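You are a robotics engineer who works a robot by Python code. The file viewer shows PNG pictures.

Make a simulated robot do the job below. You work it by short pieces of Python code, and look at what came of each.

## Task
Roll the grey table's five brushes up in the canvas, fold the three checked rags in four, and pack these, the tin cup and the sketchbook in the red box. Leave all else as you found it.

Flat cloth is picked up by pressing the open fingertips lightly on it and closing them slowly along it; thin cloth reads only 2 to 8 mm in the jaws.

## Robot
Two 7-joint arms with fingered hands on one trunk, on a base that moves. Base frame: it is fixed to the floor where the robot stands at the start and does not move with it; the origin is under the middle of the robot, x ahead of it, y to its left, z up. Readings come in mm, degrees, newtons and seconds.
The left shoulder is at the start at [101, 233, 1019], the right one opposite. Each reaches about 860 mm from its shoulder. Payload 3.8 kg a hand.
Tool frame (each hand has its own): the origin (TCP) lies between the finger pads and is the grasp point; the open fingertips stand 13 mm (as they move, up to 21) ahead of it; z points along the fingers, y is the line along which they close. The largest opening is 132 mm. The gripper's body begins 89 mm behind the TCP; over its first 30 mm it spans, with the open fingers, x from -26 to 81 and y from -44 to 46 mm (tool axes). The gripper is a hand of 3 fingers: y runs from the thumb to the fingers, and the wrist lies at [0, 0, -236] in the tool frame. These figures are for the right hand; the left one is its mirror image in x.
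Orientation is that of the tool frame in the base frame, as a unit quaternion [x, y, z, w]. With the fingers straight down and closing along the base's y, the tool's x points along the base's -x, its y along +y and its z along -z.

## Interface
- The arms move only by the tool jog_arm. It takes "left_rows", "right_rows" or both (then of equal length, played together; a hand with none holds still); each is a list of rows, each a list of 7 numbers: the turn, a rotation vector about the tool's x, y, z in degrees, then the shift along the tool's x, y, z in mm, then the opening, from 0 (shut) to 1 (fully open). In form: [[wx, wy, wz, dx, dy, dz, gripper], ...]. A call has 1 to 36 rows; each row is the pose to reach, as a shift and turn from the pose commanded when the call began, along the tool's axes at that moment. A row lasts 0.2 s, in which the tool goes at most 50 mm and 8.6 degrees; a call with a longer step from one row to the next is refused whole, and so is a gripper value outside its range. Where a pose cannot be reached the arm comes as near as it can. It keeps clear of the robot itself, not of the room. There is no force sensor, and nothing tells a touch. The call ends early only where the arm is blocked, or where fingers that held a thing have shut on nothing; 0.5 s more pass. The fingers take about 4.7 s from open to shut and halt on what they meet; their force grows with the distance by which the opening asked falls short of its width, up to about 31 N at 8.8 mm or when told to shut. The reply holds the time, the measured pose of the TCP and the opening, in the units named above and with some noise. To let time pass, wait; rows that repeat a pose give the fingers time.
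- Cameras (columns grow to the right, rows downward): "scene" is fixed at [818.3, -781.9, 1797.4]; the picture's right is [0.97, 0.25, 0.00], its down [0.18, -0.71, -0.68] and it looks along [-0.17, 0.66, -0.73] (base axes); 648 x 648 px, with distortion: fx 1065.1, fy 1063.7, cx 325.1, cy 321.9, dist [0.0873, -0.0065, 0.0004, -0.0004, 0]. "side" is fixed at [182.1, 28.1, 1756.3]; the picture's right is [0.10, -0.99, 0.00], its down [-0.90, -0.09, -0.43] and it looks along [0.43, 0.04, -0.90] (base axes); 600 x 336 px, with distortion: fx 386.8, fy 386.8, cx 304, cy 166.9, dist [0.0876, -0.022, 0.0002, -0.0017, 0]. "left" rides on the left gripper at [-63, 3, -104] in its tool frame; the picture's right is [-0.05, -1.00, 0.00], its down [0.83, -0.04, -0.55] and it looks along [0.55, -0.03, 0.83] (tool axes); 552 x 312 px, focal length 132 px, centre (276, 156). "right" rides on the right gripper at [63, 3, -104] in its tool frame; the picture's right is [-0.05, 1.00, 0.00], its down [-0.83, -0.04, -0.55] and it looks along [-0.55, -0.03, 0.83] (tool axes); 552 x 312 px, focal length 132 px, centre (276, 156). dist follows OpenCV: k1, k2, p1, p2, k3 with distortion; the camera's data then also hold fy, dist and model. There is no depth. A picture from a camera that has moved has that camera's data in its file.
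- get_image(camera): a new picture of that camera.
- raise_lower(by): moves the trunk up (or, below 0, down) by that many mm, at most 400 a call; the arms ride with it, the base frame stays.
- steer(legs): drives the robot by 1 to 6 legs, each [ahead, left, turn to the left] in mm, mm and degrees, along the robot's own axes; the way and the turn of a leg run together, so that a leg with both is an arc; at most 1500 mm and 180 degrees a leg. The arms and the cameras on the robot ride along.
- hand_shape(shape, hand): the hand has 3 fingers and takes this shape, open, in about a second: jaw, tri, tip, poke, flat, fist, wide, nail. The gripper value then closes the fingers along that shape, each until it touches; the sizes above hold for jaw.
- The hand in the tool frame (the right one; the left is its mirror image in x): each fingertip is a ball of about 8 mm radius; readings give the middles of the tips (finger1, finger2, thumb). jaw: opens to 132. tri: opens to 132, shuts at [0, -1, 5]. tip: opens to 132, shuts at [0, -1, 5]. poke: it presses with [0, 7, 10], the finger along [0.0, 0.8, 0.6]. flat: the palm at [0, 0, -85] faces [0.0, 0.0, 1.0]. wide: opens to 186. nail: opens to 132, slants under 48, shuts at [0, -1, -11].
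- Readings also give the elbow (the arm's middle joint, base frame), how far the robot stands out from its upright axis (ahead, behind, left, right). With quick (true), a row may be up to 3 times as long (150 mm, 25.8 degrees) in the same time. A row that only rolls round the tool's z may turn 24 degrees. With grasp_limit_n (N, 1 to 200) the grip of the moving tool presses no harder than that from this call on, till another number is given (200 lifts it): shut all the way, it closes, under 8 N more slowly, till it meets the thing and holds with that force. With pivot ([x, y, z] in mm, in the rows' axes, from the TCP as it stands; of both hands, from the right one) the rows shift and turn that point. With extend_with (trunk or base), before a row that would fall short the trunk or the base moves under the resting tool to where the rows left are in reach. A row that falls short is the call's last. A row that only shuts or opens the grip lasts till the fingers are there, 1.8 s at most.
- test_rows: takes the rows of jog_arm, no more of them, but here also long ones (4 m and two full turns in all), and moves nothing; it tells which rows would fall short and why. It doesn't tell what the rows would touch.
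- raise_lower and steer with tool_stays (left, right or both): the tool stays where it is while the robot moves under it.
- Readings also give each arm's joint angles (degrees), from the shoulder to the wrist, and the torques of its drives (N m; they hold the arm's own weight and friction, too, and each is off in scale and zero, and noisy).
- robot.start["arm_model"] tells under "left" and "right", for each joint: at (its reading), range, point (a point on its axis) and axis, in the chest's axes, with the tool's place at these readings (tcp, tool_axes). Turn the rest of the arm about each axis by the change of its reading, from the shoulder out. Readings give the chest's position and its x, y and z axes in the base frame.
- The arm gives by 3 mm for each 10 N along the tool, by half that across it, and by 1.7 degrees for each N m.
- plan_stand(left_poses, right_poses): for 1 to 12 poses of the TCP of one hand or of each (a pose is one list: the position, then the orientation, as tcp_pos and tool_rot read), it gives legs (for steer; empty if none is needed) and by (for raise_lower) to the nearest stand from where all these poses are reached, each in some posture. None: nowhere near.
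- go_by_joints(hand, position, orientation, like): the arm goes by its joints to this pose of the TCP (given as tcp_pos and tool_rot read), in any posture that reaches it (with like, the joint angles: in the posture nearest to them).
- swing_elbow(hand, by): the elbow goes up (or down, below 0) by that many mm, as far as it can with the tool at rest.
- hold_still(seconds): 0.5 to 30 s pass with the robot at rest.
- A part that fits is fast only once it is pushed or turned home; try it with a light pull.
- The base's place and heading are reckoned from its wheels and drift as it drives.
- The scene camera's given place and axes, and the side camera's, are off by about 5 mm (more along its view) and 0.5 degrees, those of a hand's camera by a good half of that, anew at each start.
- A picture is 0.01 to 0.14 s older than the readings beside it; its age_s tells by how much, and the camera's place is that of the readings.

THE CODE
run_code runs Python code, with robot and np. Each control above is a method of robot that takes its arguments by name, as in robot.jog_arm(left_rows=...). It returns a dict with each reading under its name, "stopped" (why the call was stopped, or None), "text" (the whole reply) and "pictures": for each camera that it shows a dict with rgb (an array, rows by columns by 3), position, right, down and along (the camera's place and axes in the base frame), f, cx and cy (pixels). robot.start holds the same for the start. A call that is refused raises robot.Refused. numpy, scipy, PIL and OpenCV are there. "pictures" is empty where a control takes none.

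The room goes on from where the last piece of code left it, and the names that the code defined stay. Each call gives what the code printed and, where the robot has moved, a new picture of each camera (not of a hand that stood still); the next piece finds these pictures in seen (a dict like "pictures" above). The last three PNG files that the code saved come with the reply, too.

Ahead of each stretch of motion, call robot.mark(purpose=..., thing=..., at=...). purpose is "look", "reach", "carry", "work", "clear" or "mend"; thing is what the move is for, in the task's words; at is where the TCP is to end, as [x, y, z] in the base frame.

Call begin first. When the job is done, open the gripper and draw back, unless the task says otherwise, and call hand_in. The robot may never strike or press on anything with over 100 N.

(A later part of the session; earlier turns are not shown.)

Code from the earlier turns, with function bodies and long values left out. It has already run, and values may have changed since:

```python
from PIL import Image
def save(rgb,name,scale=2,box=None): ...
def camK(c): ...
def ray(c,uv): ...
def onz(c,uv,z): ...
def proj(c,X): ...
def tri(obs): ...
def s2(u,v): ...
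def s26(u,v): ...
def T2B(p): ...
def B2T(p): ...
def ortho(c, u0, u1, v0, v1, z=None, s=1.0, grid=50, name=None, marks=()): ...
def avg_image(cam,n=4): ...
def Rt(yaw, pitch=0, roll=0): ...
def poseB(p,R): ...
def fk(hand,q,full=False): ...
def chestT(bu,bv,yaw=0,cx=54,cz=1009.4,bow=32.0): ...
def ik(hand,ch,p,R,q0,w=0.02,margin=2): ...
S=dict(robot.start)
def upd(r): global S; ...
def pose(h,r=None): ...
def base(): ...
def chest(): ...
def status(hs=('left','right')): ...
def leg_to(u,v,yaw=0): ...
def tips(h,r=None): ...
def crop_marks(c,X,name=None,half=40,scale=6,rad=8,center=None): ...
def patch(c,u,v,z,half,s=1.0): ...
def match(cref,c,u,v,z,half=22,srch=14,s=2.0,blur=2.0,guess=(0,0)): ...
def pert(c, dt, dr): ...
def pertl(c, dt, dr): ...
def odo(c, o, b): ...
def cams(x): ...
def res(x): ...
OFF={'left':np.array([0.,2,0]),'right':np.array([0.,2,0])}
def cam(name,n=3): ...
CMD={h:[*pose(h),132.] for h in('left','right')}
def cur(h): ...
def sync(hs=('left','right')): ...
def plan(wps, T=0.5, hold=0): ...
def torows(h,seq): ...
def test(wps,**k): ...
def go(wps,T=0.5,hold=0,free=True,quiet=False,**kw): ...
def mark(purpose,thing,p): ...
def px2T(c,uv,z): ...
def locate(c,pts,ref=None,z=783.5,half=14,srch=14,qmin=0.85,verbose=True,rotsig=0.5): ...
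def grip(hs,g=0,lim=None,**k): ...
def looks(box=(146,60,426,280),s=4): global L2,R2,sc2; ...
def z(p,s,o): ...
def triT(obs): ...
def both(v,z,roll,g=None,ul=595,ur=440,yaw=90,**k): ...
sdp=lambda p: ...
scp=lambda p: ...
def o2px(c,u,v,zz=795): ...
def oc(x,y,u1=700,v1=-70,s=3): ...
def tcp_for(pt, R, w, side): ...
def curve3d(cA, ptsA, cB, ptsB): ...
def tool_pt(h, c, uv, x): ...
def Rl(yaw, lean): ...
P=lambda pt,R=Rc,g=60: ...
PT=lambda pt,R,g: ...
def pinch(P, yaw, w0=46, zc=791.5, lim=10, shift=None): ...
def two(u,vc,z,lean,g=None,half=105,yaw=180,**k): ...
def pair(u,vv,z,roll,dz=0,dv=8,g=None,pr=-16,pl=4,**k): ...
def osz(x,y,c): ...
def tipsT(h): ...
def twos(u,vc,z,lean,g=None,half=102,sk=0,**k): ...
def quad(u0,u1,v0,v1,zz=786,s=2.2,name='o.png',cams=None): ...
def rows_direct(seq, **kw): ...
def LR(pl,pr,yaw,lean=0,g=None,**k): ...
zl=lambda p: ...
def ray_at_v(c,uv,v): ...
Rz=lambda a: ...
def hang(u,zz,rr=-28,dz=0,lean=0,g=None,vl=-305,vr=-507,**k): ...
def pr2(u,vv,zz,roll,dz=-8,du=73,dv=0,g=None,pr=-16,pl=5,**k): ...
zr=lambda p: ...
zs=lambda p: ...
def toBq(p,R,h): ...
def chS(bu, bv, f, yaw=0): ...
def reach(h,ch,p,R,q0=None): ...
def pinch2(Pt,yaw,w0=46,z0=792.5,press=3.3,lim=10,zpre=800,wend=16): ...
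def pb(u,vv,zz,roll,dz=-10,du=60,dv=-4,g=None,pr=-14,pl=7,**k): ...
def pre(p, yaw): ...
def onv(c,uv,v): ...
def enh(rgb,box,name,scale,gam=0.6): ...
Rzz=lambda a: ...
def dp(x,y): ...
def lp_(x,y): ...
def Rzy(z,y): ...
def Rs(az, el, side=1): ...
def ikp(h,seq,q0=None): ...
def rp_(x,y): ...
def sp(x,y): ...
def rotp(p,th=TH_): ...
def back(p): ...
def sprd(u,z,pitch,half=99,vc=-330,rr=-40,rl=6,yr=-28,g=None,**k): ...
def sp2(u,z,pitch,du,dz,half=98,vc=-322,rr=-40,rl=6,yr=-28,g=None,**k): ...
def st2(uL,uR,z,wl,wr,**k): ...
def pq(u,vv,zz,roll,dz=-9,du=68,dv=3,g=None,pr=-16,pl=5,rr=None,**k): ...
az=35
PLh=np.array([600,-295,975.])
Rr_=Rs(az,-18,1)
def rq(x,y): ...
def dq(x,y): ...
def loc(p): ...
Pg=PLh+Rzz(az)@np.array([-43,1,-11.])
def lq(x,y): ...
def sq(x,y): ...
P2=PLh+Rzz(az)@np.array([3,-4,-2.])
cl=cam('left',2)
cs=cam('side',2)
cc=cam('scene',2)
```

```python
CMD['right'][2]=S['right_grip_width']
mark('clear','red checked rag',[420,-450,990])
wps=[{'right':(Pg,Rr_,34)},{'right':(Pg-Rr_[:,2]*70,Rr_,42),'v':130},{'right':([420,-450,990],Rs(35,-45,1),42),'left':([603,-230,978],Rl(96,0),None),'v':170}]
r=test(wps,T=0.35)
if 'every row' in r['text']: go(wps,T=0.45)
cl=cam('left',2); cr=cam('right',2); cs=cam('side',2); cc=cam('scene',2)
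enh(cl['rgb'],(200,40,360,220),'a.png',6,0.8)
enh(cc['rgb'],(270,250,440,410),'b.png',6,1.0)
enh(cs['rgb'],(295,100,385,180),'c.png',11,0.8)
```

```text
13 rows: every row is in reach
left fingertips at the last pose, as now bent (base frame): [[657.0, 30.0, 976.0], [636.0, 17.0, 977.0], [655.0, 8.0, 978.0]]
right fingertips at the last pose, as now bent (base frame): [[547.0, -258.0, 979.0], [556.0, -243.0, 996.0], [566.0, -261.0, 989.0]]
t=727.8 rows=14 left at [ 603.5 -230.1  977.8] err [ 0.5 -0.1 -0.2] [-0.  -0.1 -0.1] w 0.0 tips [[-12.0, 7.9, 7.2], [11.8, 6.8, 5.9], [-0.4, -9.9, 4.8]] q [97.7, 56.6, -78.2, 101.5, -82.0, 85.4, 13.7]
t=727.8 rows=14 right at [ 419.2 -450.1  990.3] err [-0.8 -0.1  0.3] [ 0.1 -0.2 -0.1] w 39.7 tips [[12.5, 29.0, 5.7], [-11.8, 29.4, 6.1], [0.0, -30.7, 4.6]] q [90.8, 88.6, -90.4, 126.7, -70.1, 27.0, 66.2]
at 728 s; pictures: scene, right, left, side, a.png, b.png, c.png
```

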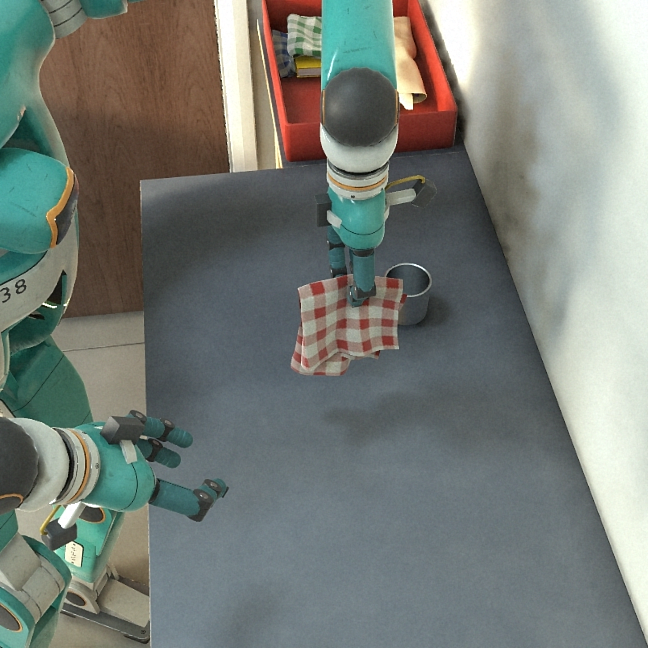

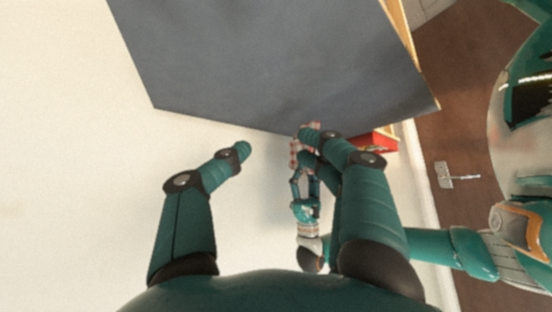

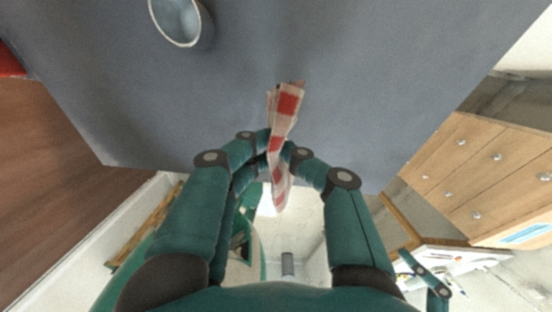

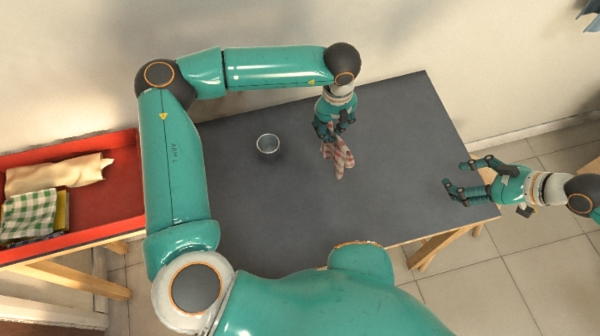

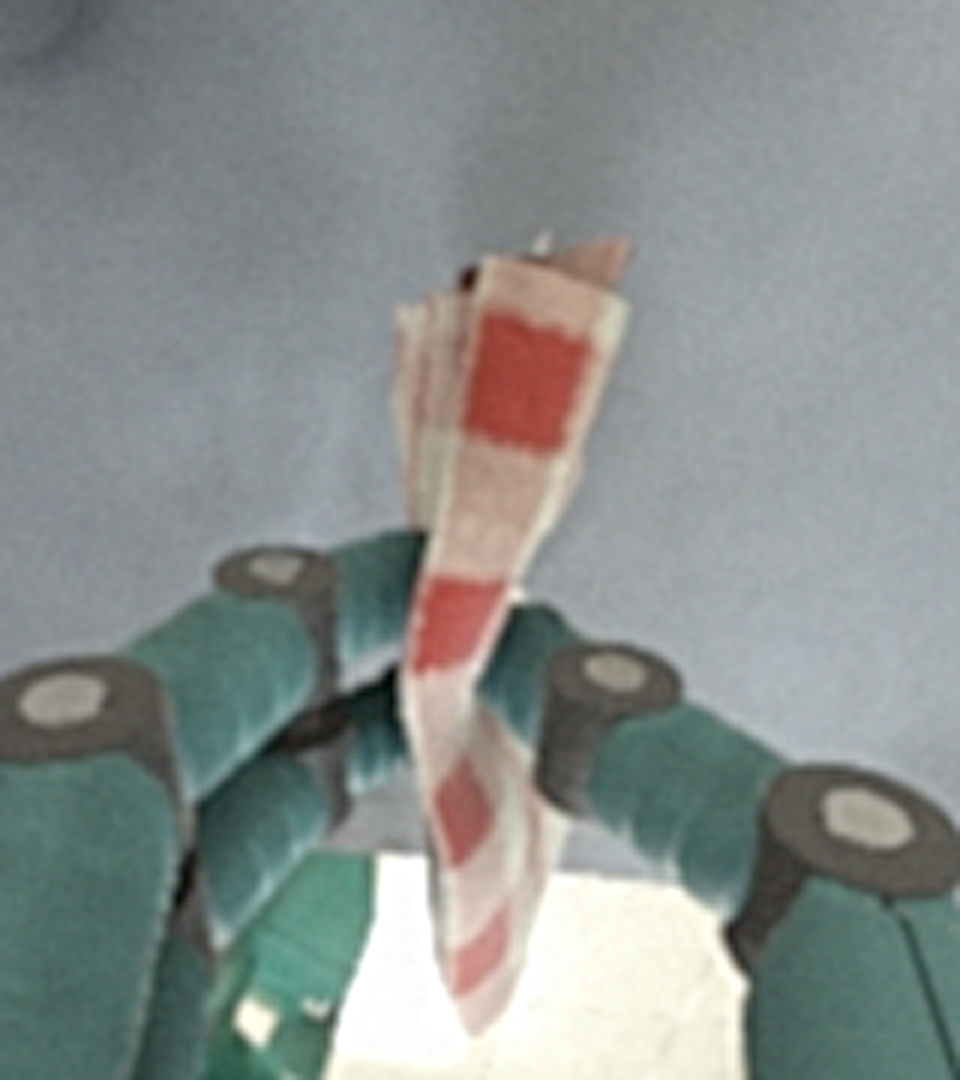

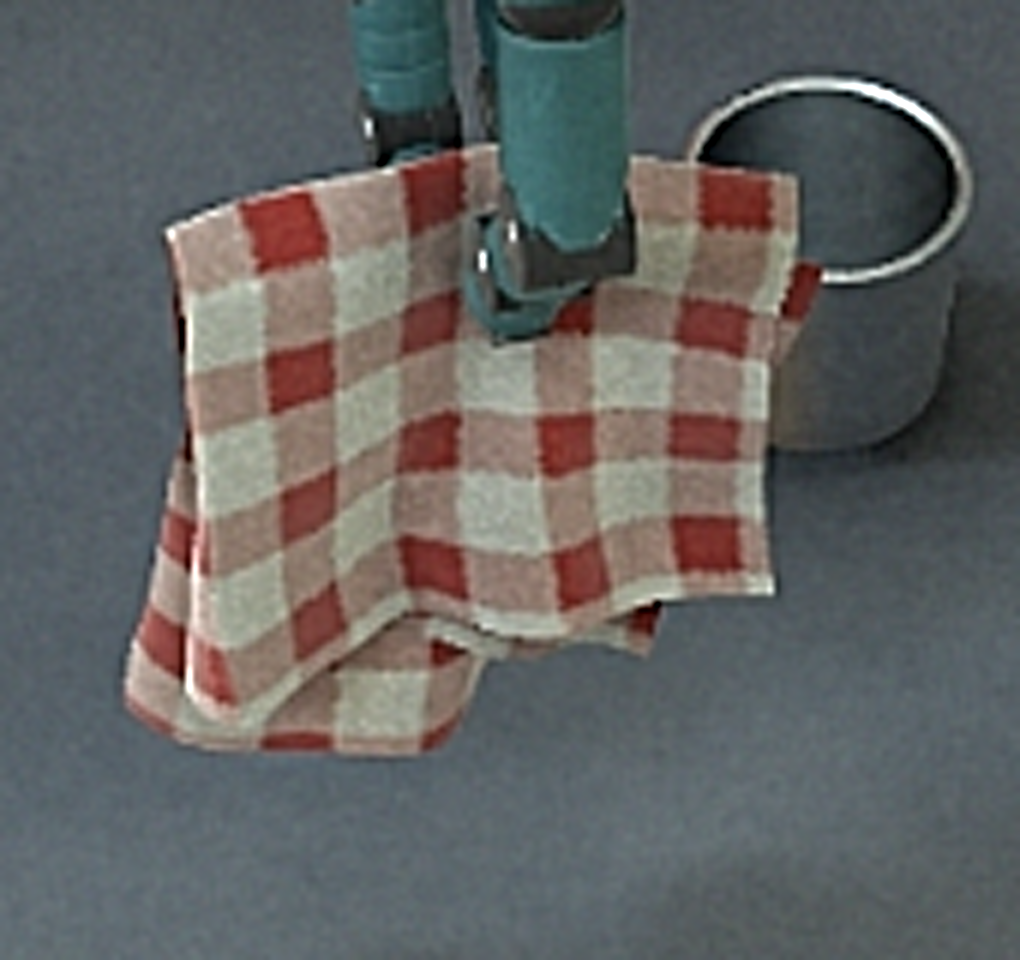

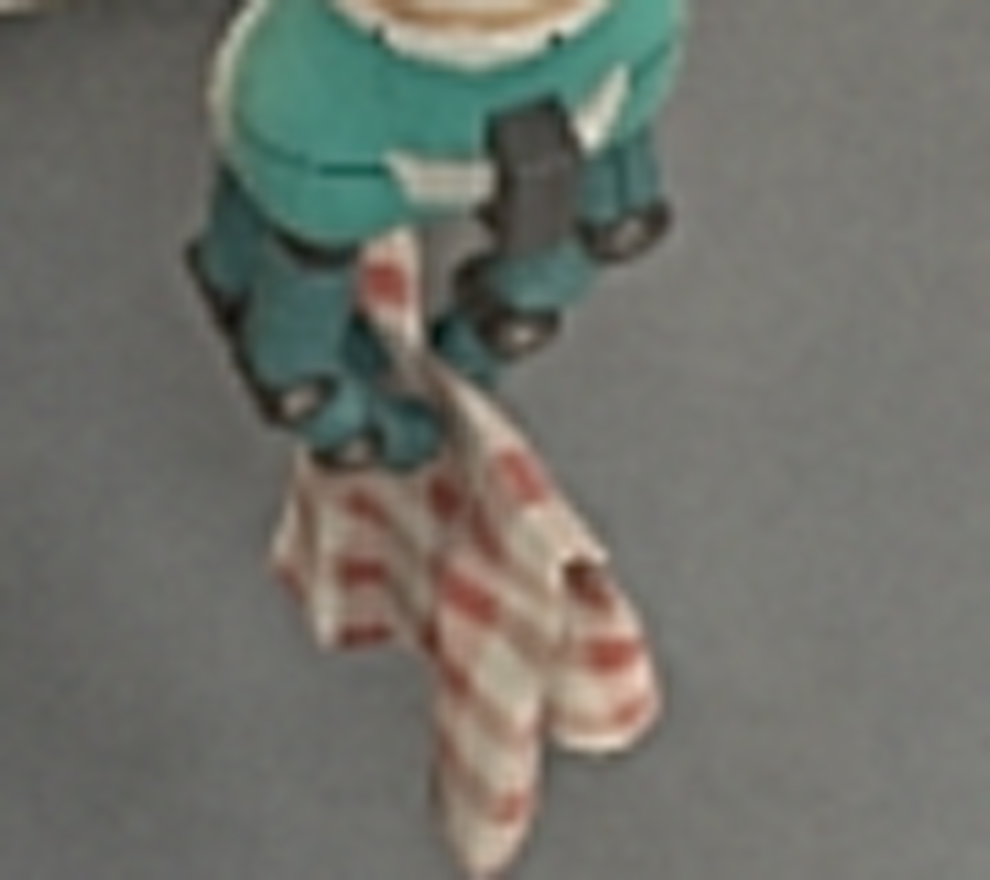

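```python
def dq(x,y): return (295+x/11-.5,100+y/11-.5)
def sq(x,y): return (270+x/6-.5,250+y/6-.5)
def lq(x,y): return (200+x/6-.5,40+y/6-.5)
T_=np.array([603.5,-230.1,977.8])
for nm_,o in (('botNear',[(cs,dq(482,875)),(cc,sq(140,715))]),('topNear',[(cs,dq(610,745)),(cc,sq(228,720))]),('centre',[(cs,dq(603,555)),(cc,sq(168,232)),(cl,lq(475,1035))]),('B',[(cs,dq(272,562)),(cl,lq(398,310))]),('C',[(cc,sq(773,593)),(cl,lq(545,230))])):
    p_,e=triT(o);print(nm_,np.round(Rzz(-6)@(p_-T_)),e)
ims=[ortho(c_,560,850,220,620,z=789,s=2.6,grid=20) for c_ in (cs,cc)]
Image.fromarray(np.vstack(ims)).save('a.png')
```

```text
botNear [ -69.    6. -117.] [0.4, 0.4]
topNear [-60. -26. -86.] [1.4, 1.4]
centre [-64.  -8.  24.] [2.8, 2.4, 1.9]
B [  30.   17. -127.] [0.0, 0.0]
C [ 51. -16. -90.] [0.8, 0.8]
at 728 s; pictures: a.png
```

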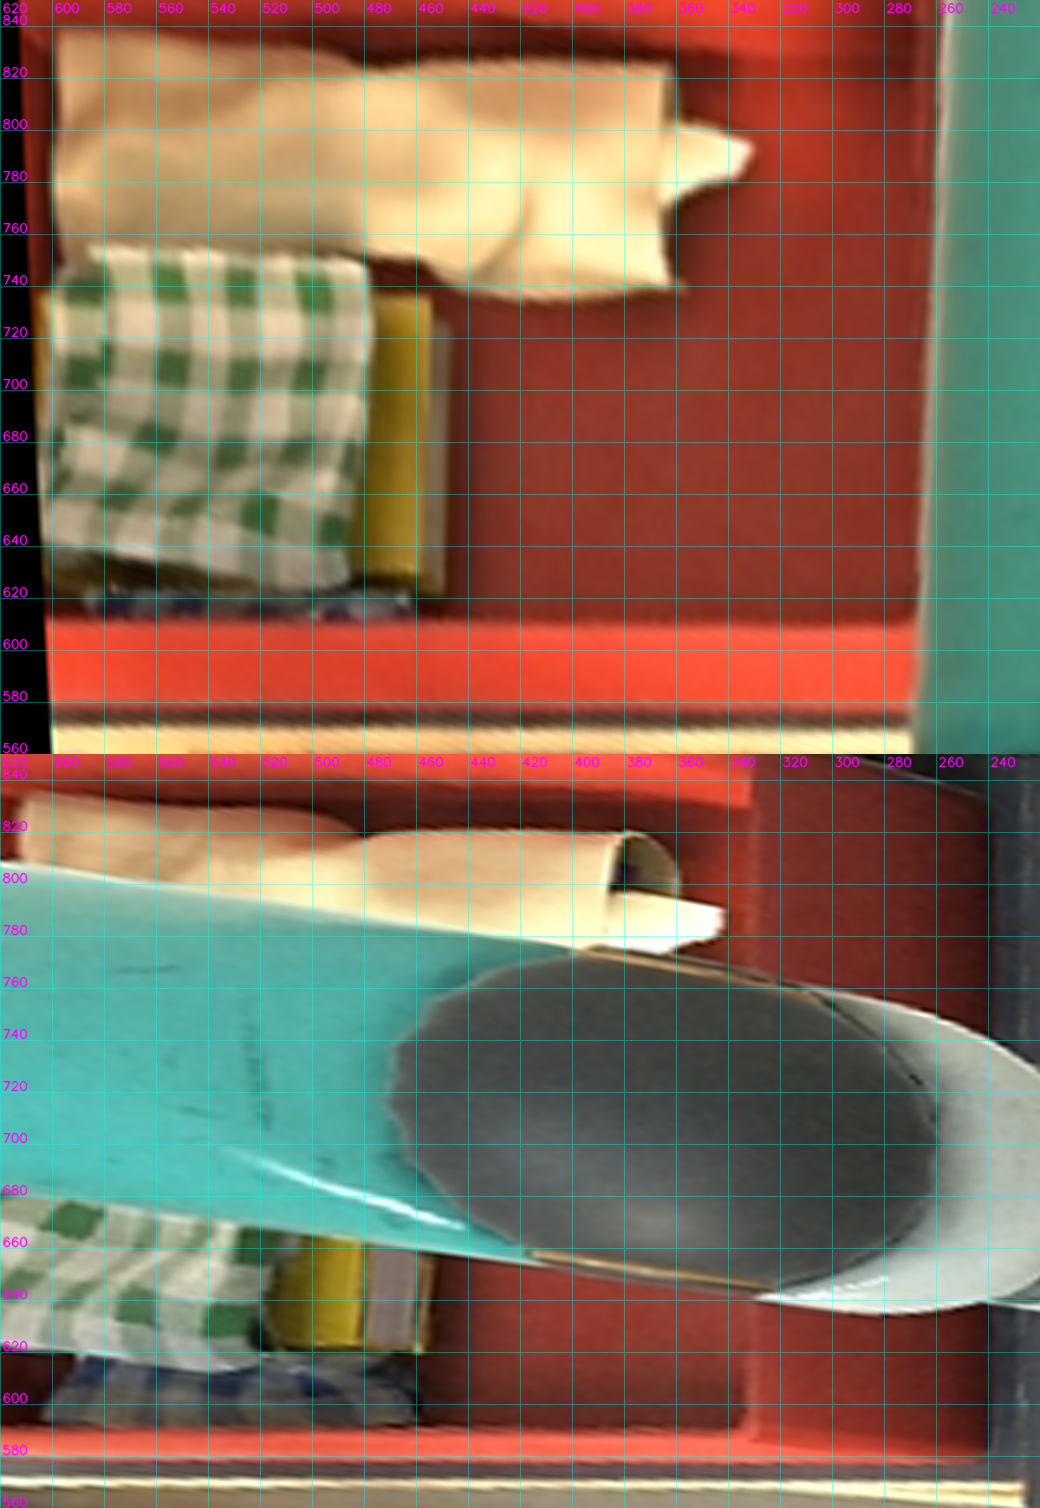

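```python
status()
cs=cam('side',3); cc=cam('scene',3)
from PIL import Image
Image.fromarray(cc['rgb']).resize((1296,1296),Image.LANCZOS).save('sc.png')
Image.fromarray(cs['rgb']).resize((1500,840),Image.LANCZOS).save('sd.png')
import inspect
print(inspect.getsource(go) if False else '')
```

```text
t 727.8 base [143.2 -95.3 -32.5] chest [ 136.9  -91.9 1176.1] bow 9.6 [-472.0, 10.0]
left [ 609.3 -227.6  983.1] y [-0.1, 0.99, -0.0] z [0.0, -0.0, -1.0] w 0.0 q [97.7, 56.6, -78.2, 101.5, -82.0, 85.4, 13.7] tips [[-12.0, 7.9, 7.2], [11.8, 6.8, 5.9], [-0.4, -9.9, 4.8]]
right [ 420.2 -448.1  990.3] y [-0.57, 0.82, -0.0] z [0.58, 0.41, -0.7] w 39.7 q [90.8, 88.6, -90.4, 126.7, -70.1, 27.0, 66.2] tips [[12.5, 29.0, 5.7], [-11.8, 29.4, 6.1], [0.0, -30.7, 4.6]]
at 728 s; pictures: sc.png, sd.png
```

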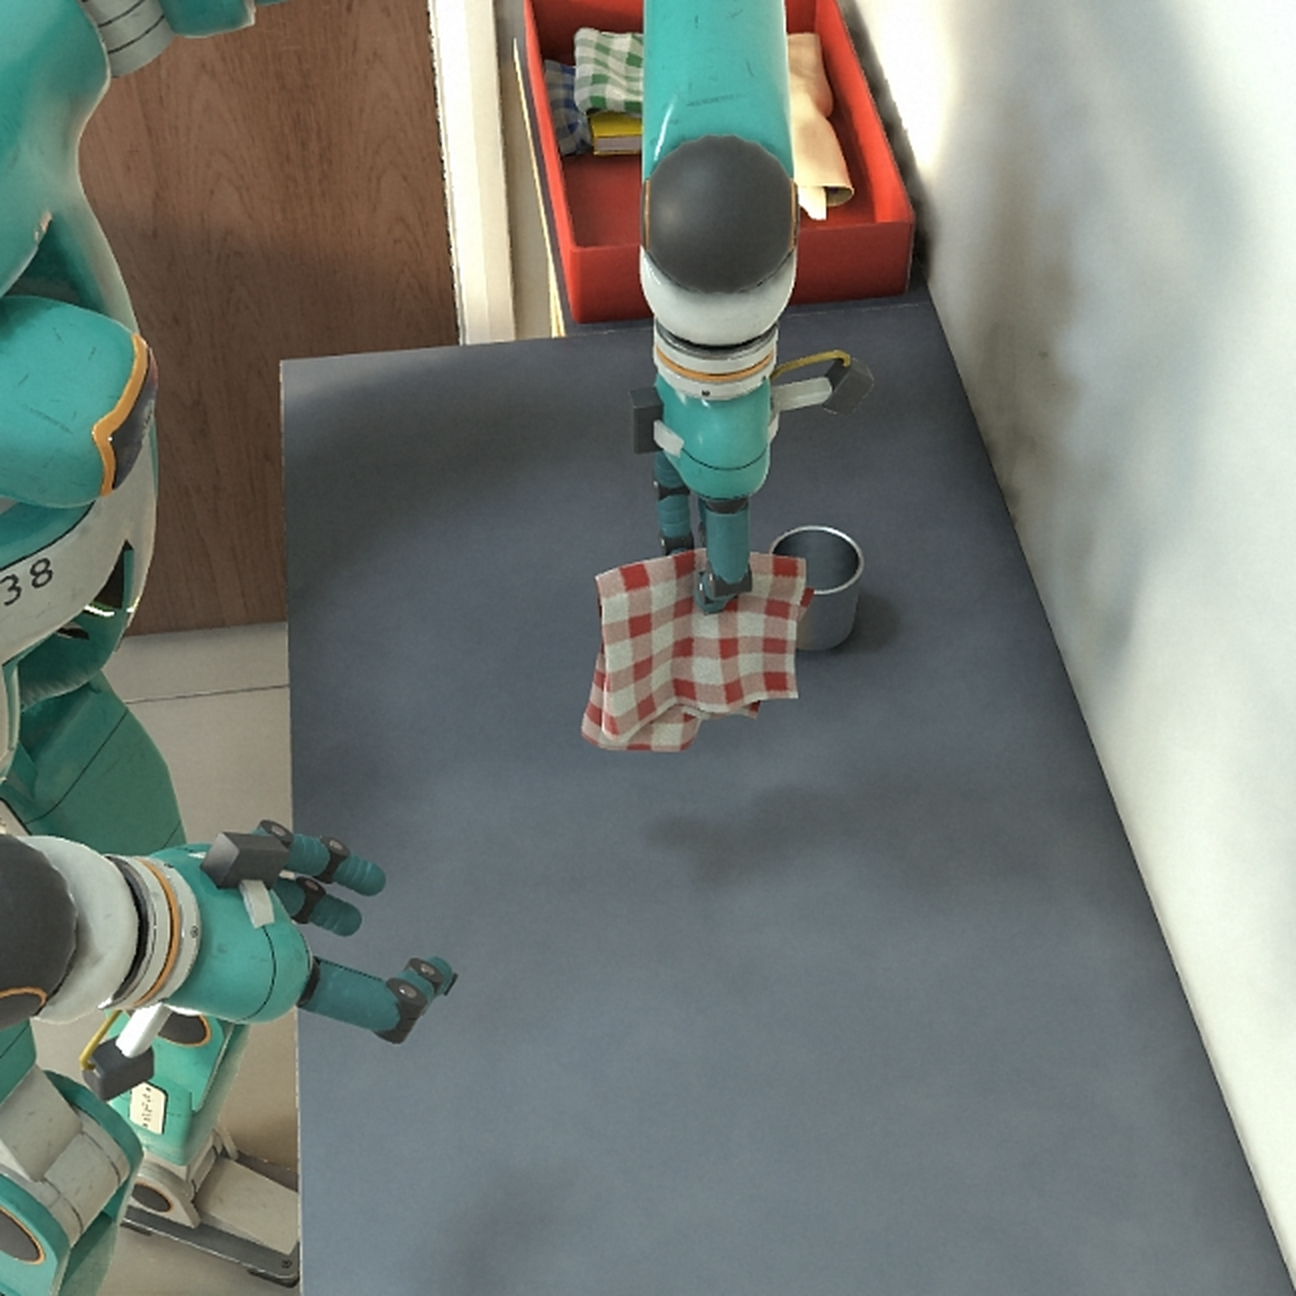

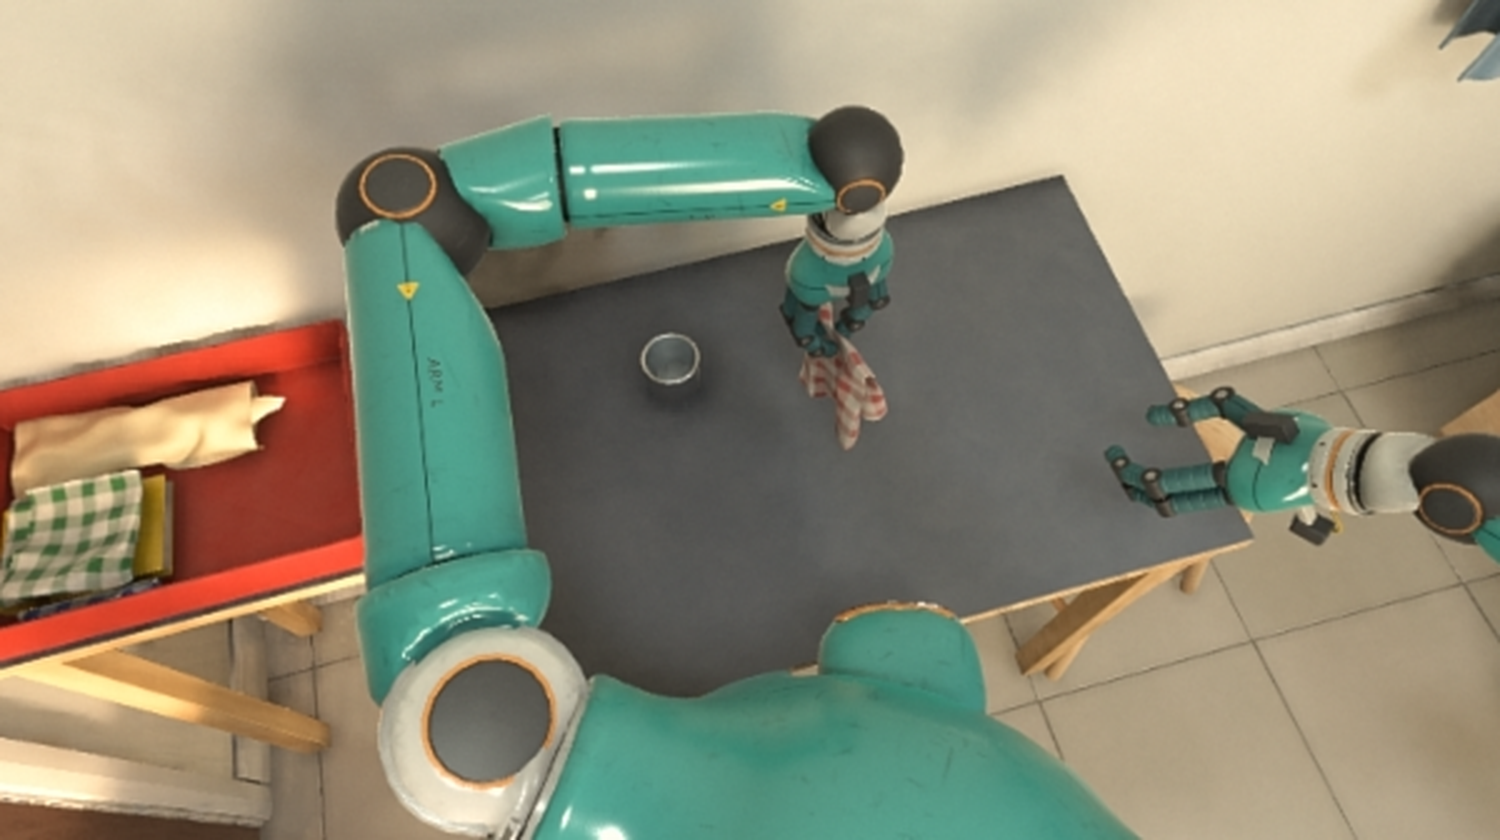

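```python
wps=[{'left':([622,-110,995],Rl(95,0),None),'v':170},
{'left':([650,30,990],Rl(94,0),None),'v':200},
{'left':([668,150,935],Rl(93,2),None),'v':170},
{'left':([669,215,902],Rl(93,4),None),'v':120},
{'left':([669,262,890],Rl(93,7),None),'v':80},
{'left':([669,310,866],Rl(93,10),None),'v':70},
{'left':([669,345,838],Rl(93,12),None),'v':60}]
r=test(wps,T=0.5); print(r['text'][:600])
CH=chest(); ikp('left',[(w['left'][0],w['left'][1]) for w in wps]+[([669,390,806],Rl(93,14))])
print(CMD['left'],OFF['left'])
```

```text
27 rows: every row is in reach
left fingertips at the last pose, as now bent (base frame): [[503.0, 586.0, 835.0], [482.0, 575.0, 837.0], [500.0, 565.0, 841.0]]
every row is in reach
left fingertips at the last pose, as now bent (base frame): [[503.0, 586.0, 835.0], [482.0, 575.0, 837.0], [500.0, 565.0, 841.0]]
left [ 622 -110  995] e 0.0 er 0.0 [ 94.  78. -77. 115. -79.  85.   5.] elbow [ 599.  189. 1258.]
left [650  30 990] e 0.0 er 0.0 [ 89. 102. -80. 120. -77.  80. -16.] elbow [ 527.  299. 1275.]
left [668 150 935] e 0.0 er 0.0 [ 81. 116. -90. 116. -77.  66. -40.] elbow [ 465.  346. 1286.]
left [669 215 902] e 0.0 er 0.0 [ 78. 120. -98. 110. -73.  57. -55.] elbow [ 444.  356. 1290.]
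left [669 262 890] e 0.0 er 0.0 [  77.  122. -104.  104.  -64.   53.  -69.] elbow [ 431.  362. 1292.]
left [669 310 866] e 0.0 er 0.0 [  78.  121. -114.   94.  -52.   49.  -87.] elbow [ 435.  363. 1286.]
left [669 345 838] e 0.0 er 0.0 [  77.  117. -123.   85.  -37.   46. -103.] elbow [ 454.  357. 1275.]
left [669 390 806] e 0.0 er 0.0 [  67.  108. -128.   72.  -11.   47. -126.] elbow [ 489.  342. 1251.]
[array([ 608.9, -227.5,  983.2]), array([[-1. , -0.1,  0. ],
       [-0.1,  1. , -0. ],
       [-0. , -0. , -1. ]]), 0.0] [5.8 2.5 5.3]
at 728 s; pictures: scene, side
```

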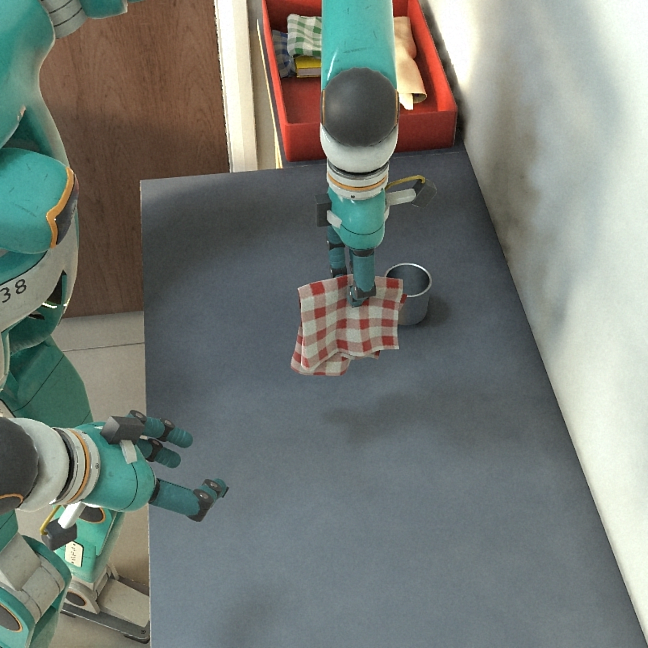

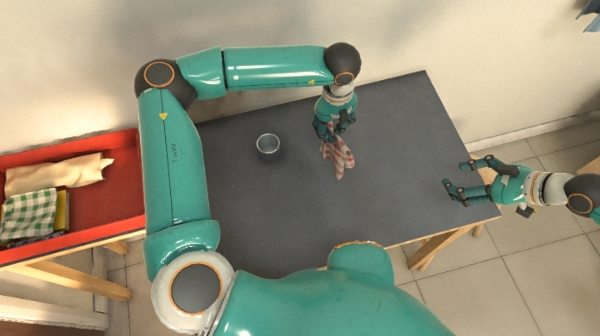

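```python
mark('carry','red checked rag',[669,390,806])
wps=[{'left':([622,-110,995],Rl(95,0),None),'v':170},
{'left':([650,30,990],Rl(94,0),None),'v':200},
{'left':([668,150,945],Rl(93,2),None),'v':170},
{'left':([669,215,918],Rl(93,4),None),'v':120},
{'left':([669,262,897],Rl(93,7),None),'v':80},
{'left':([669,305,868],Rl(93,10),None),'v':70},
{'left':([669,338,842],Rl(93,12),None),'v':60}]
r=go(wps,T=0.5)
status()
cs=cam('side',3); cc=cam('scene',3); cl=cam('left',3)
enh(cc['rgb'],(240,0,480,200),'a.png',5,1.0)
enh(cs['rgb'],(0,110,220,280),'b.png',6,1.0)
enh(cl['rgb'],(100,60,460,312),'c.png',3,1.0)
```

```text
t=733.8 rows=27 left at [669.4 338.  842.7] err [0.4 0.  0.7] [ 0.3 -0.2 -0. ] w 0.0 tips [[-12.0, 7.9, 7.2], [12.5, 5.5, 5.8], [-0.4, -9.9, 4.8]] q [70.5, 117.2, -115.6, 87.3, -38.3, 45.4, -101.1]
t 733.8 base [143.2 -95.3 -32.5] chest [ 136.6  -91.7 1176.5] bow 9.5 [-472.0, 10.0]
left [675.2 340.5 848. ] y [-0.05, 0.98, -0.2] z [0.01, -0.2, -0.98] w 0.0 q [70.5, 117.2, -115.6, 87.3, -38.3, 45.4, -101.1] tips [[-12.0, 7.9, 7.2], [12.5, 5.5, 5.8], [-0.4, -9.9, 4.8]]
right [ 420.3 -448.   990.1] y [-0.57, 0.82, 0.0] z [0.58, 0.41, -0.7] w 39.7 q [90.7, 88.5, -90.5, 126.6, -70.1, 27.0, 66.2] tips [[12.5, 29.0, 5.7], [-11.8, 29.4, 6.1], [0.0, -30.7, 4.6]]
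at 734 s; pictures: scene, left, side, a.png, b.png, c.png
```

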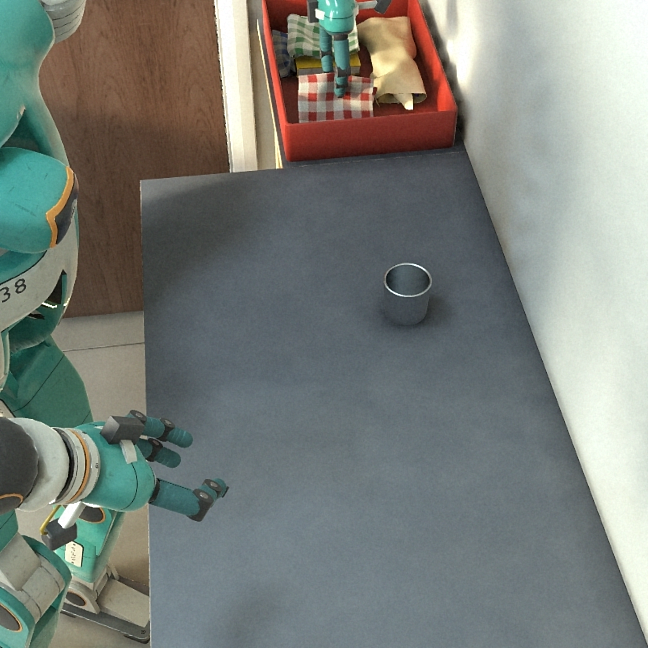

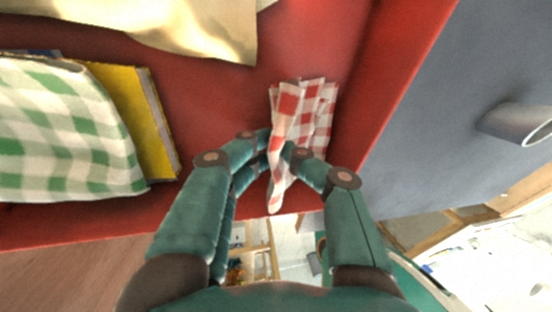

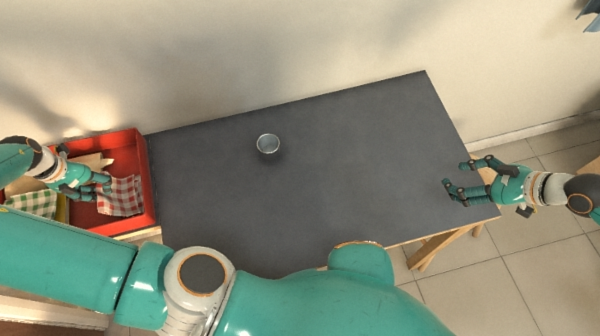

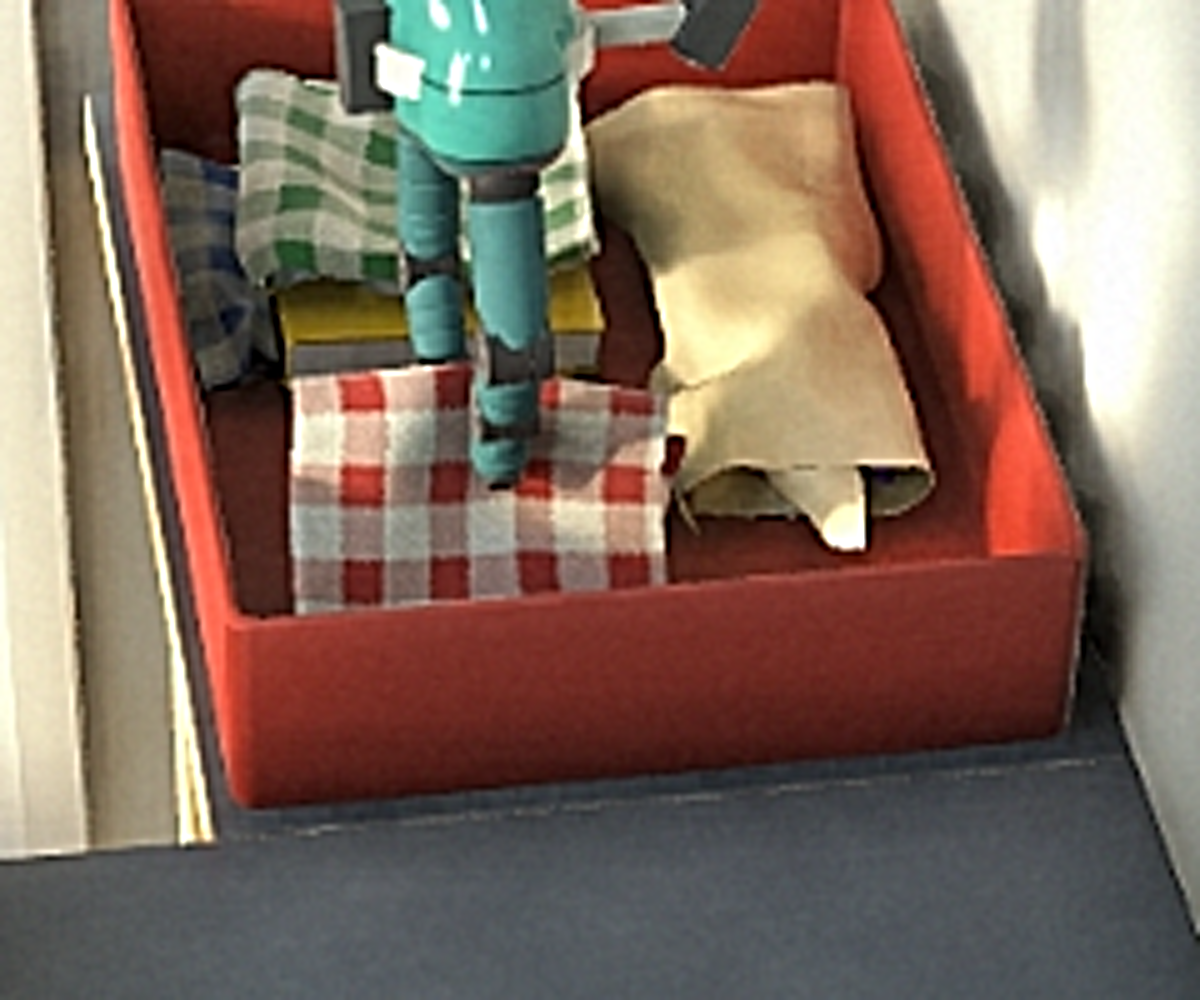

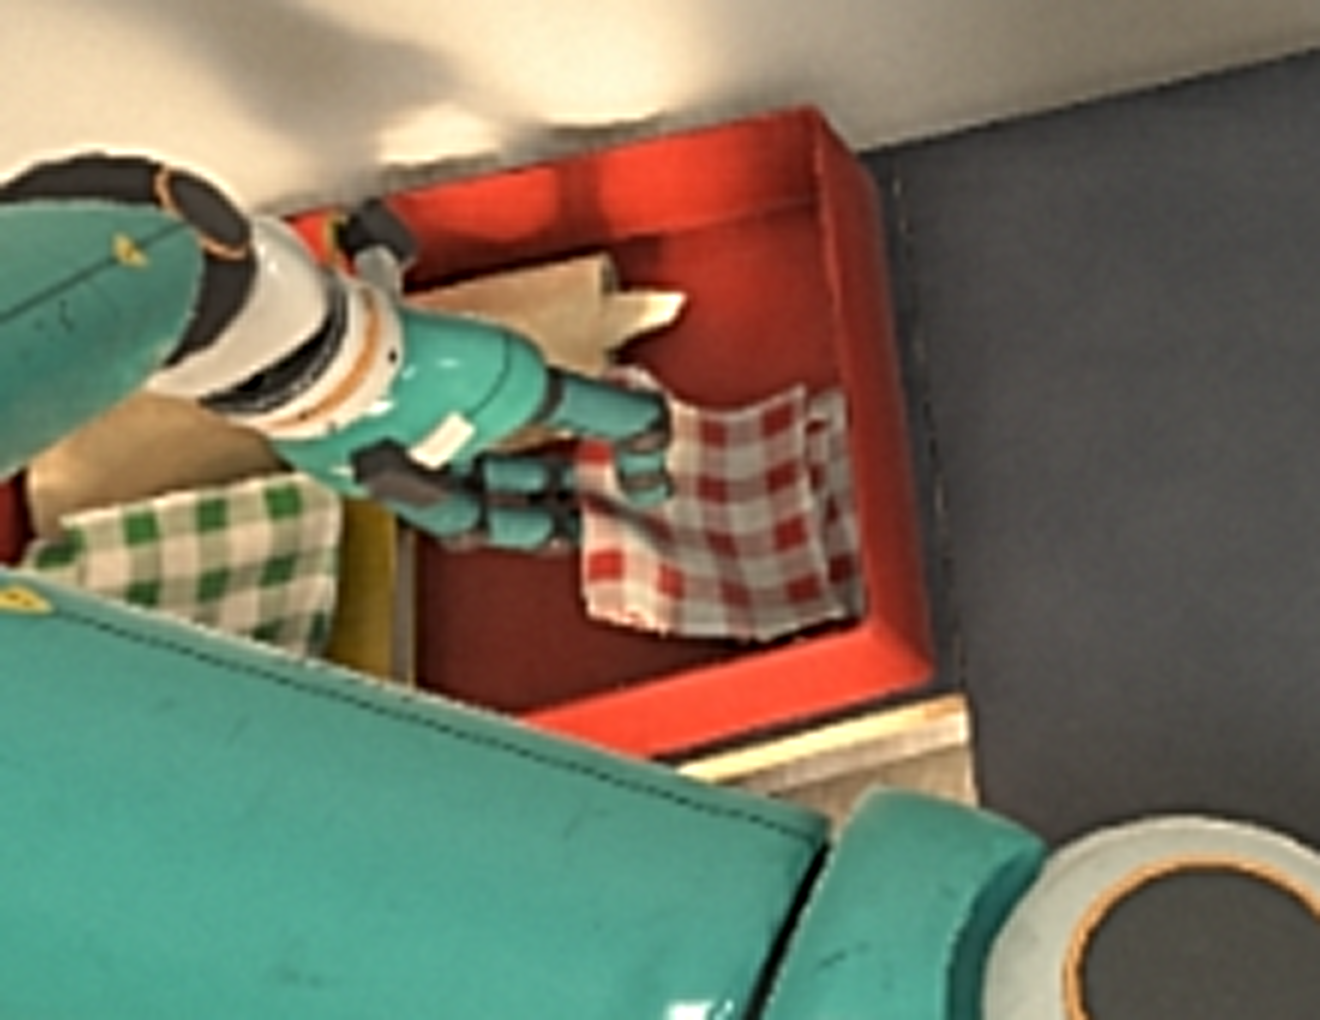

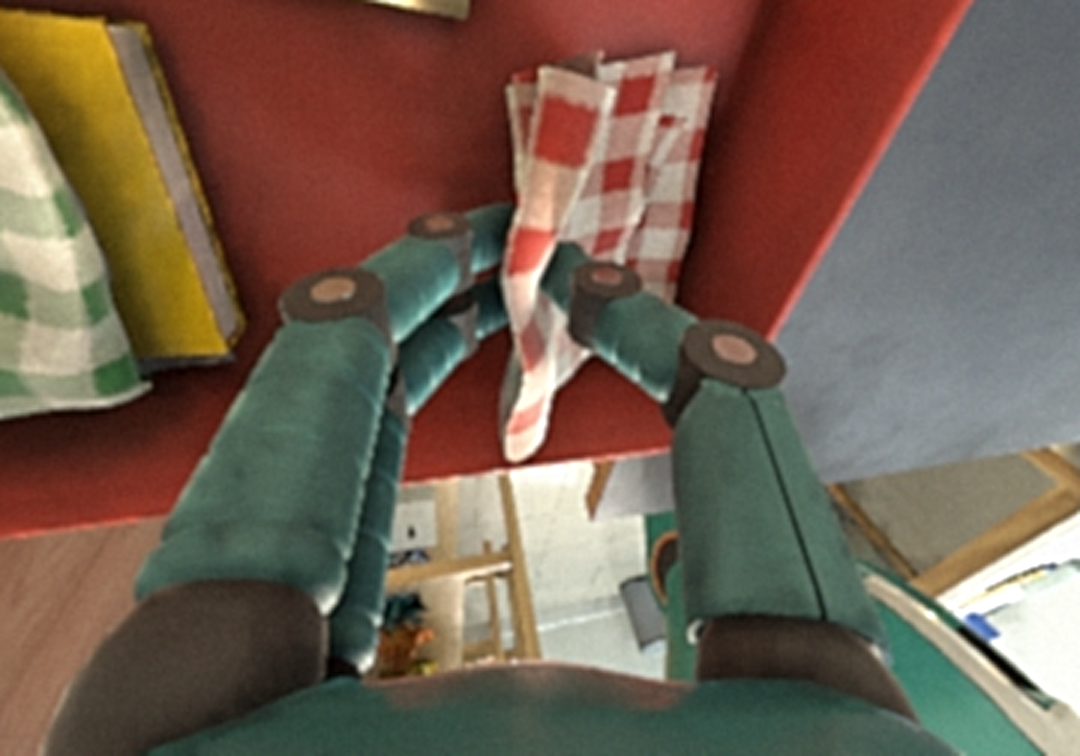

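```python
wps=[{'left':([668,364,822],Rl(93,15),None),'v':55},
{'left':([667,388,806],Rl(93,18),None),'v':45}]
r=test(wps,T=0.5); print(r['text'][:100])
if 'every row' in r['text']:
    r=go(wps,T=0.5)
cs=cam('side',3); cc=cam('scene',3); cl=cam('left',3)
enh(cc['rgb'],(240,0,480,200),'a.png',5,1.0)
enh(cs['rgb'],(0,110,220,280),'b.png',6,1.0)
enh(cl['rgb'],(100,60,460,312),'c.png',3,1.0)
print(tipsT('left'))
```

```text
9 rows: every row is in reach
left fingertips at the last pose, as now bent (base frame): [[486.0, 624.0, 802.0], [465.0, 612.0, 804.0], [482.0, 604.0, 810.0]]
every row is in reach
left fingertips at the last pose, as now bent (base frame): [[486.0, 624.0, 80
t=735.9 rows=9 left at [666.3 387.4 806.4] err [-0.7 -0.6  0.4] [0.1 0.2 0. ] w 0.0 tips [[-12.7, 7.6, 6.3], [12.5, 5.5, 5.8], [-0.4, -9.9, 4.8]] q [62.0, 106.5, -126.6, 68.8, -2.8, 51.3, -132.6]
[[678.7 393.4 798. ]
 [653.6 390.2 799.2]
 [667.3 376.6 804.9]]
at 736 s; pictures: scene, left, side, a.png, b.png, c.png
```

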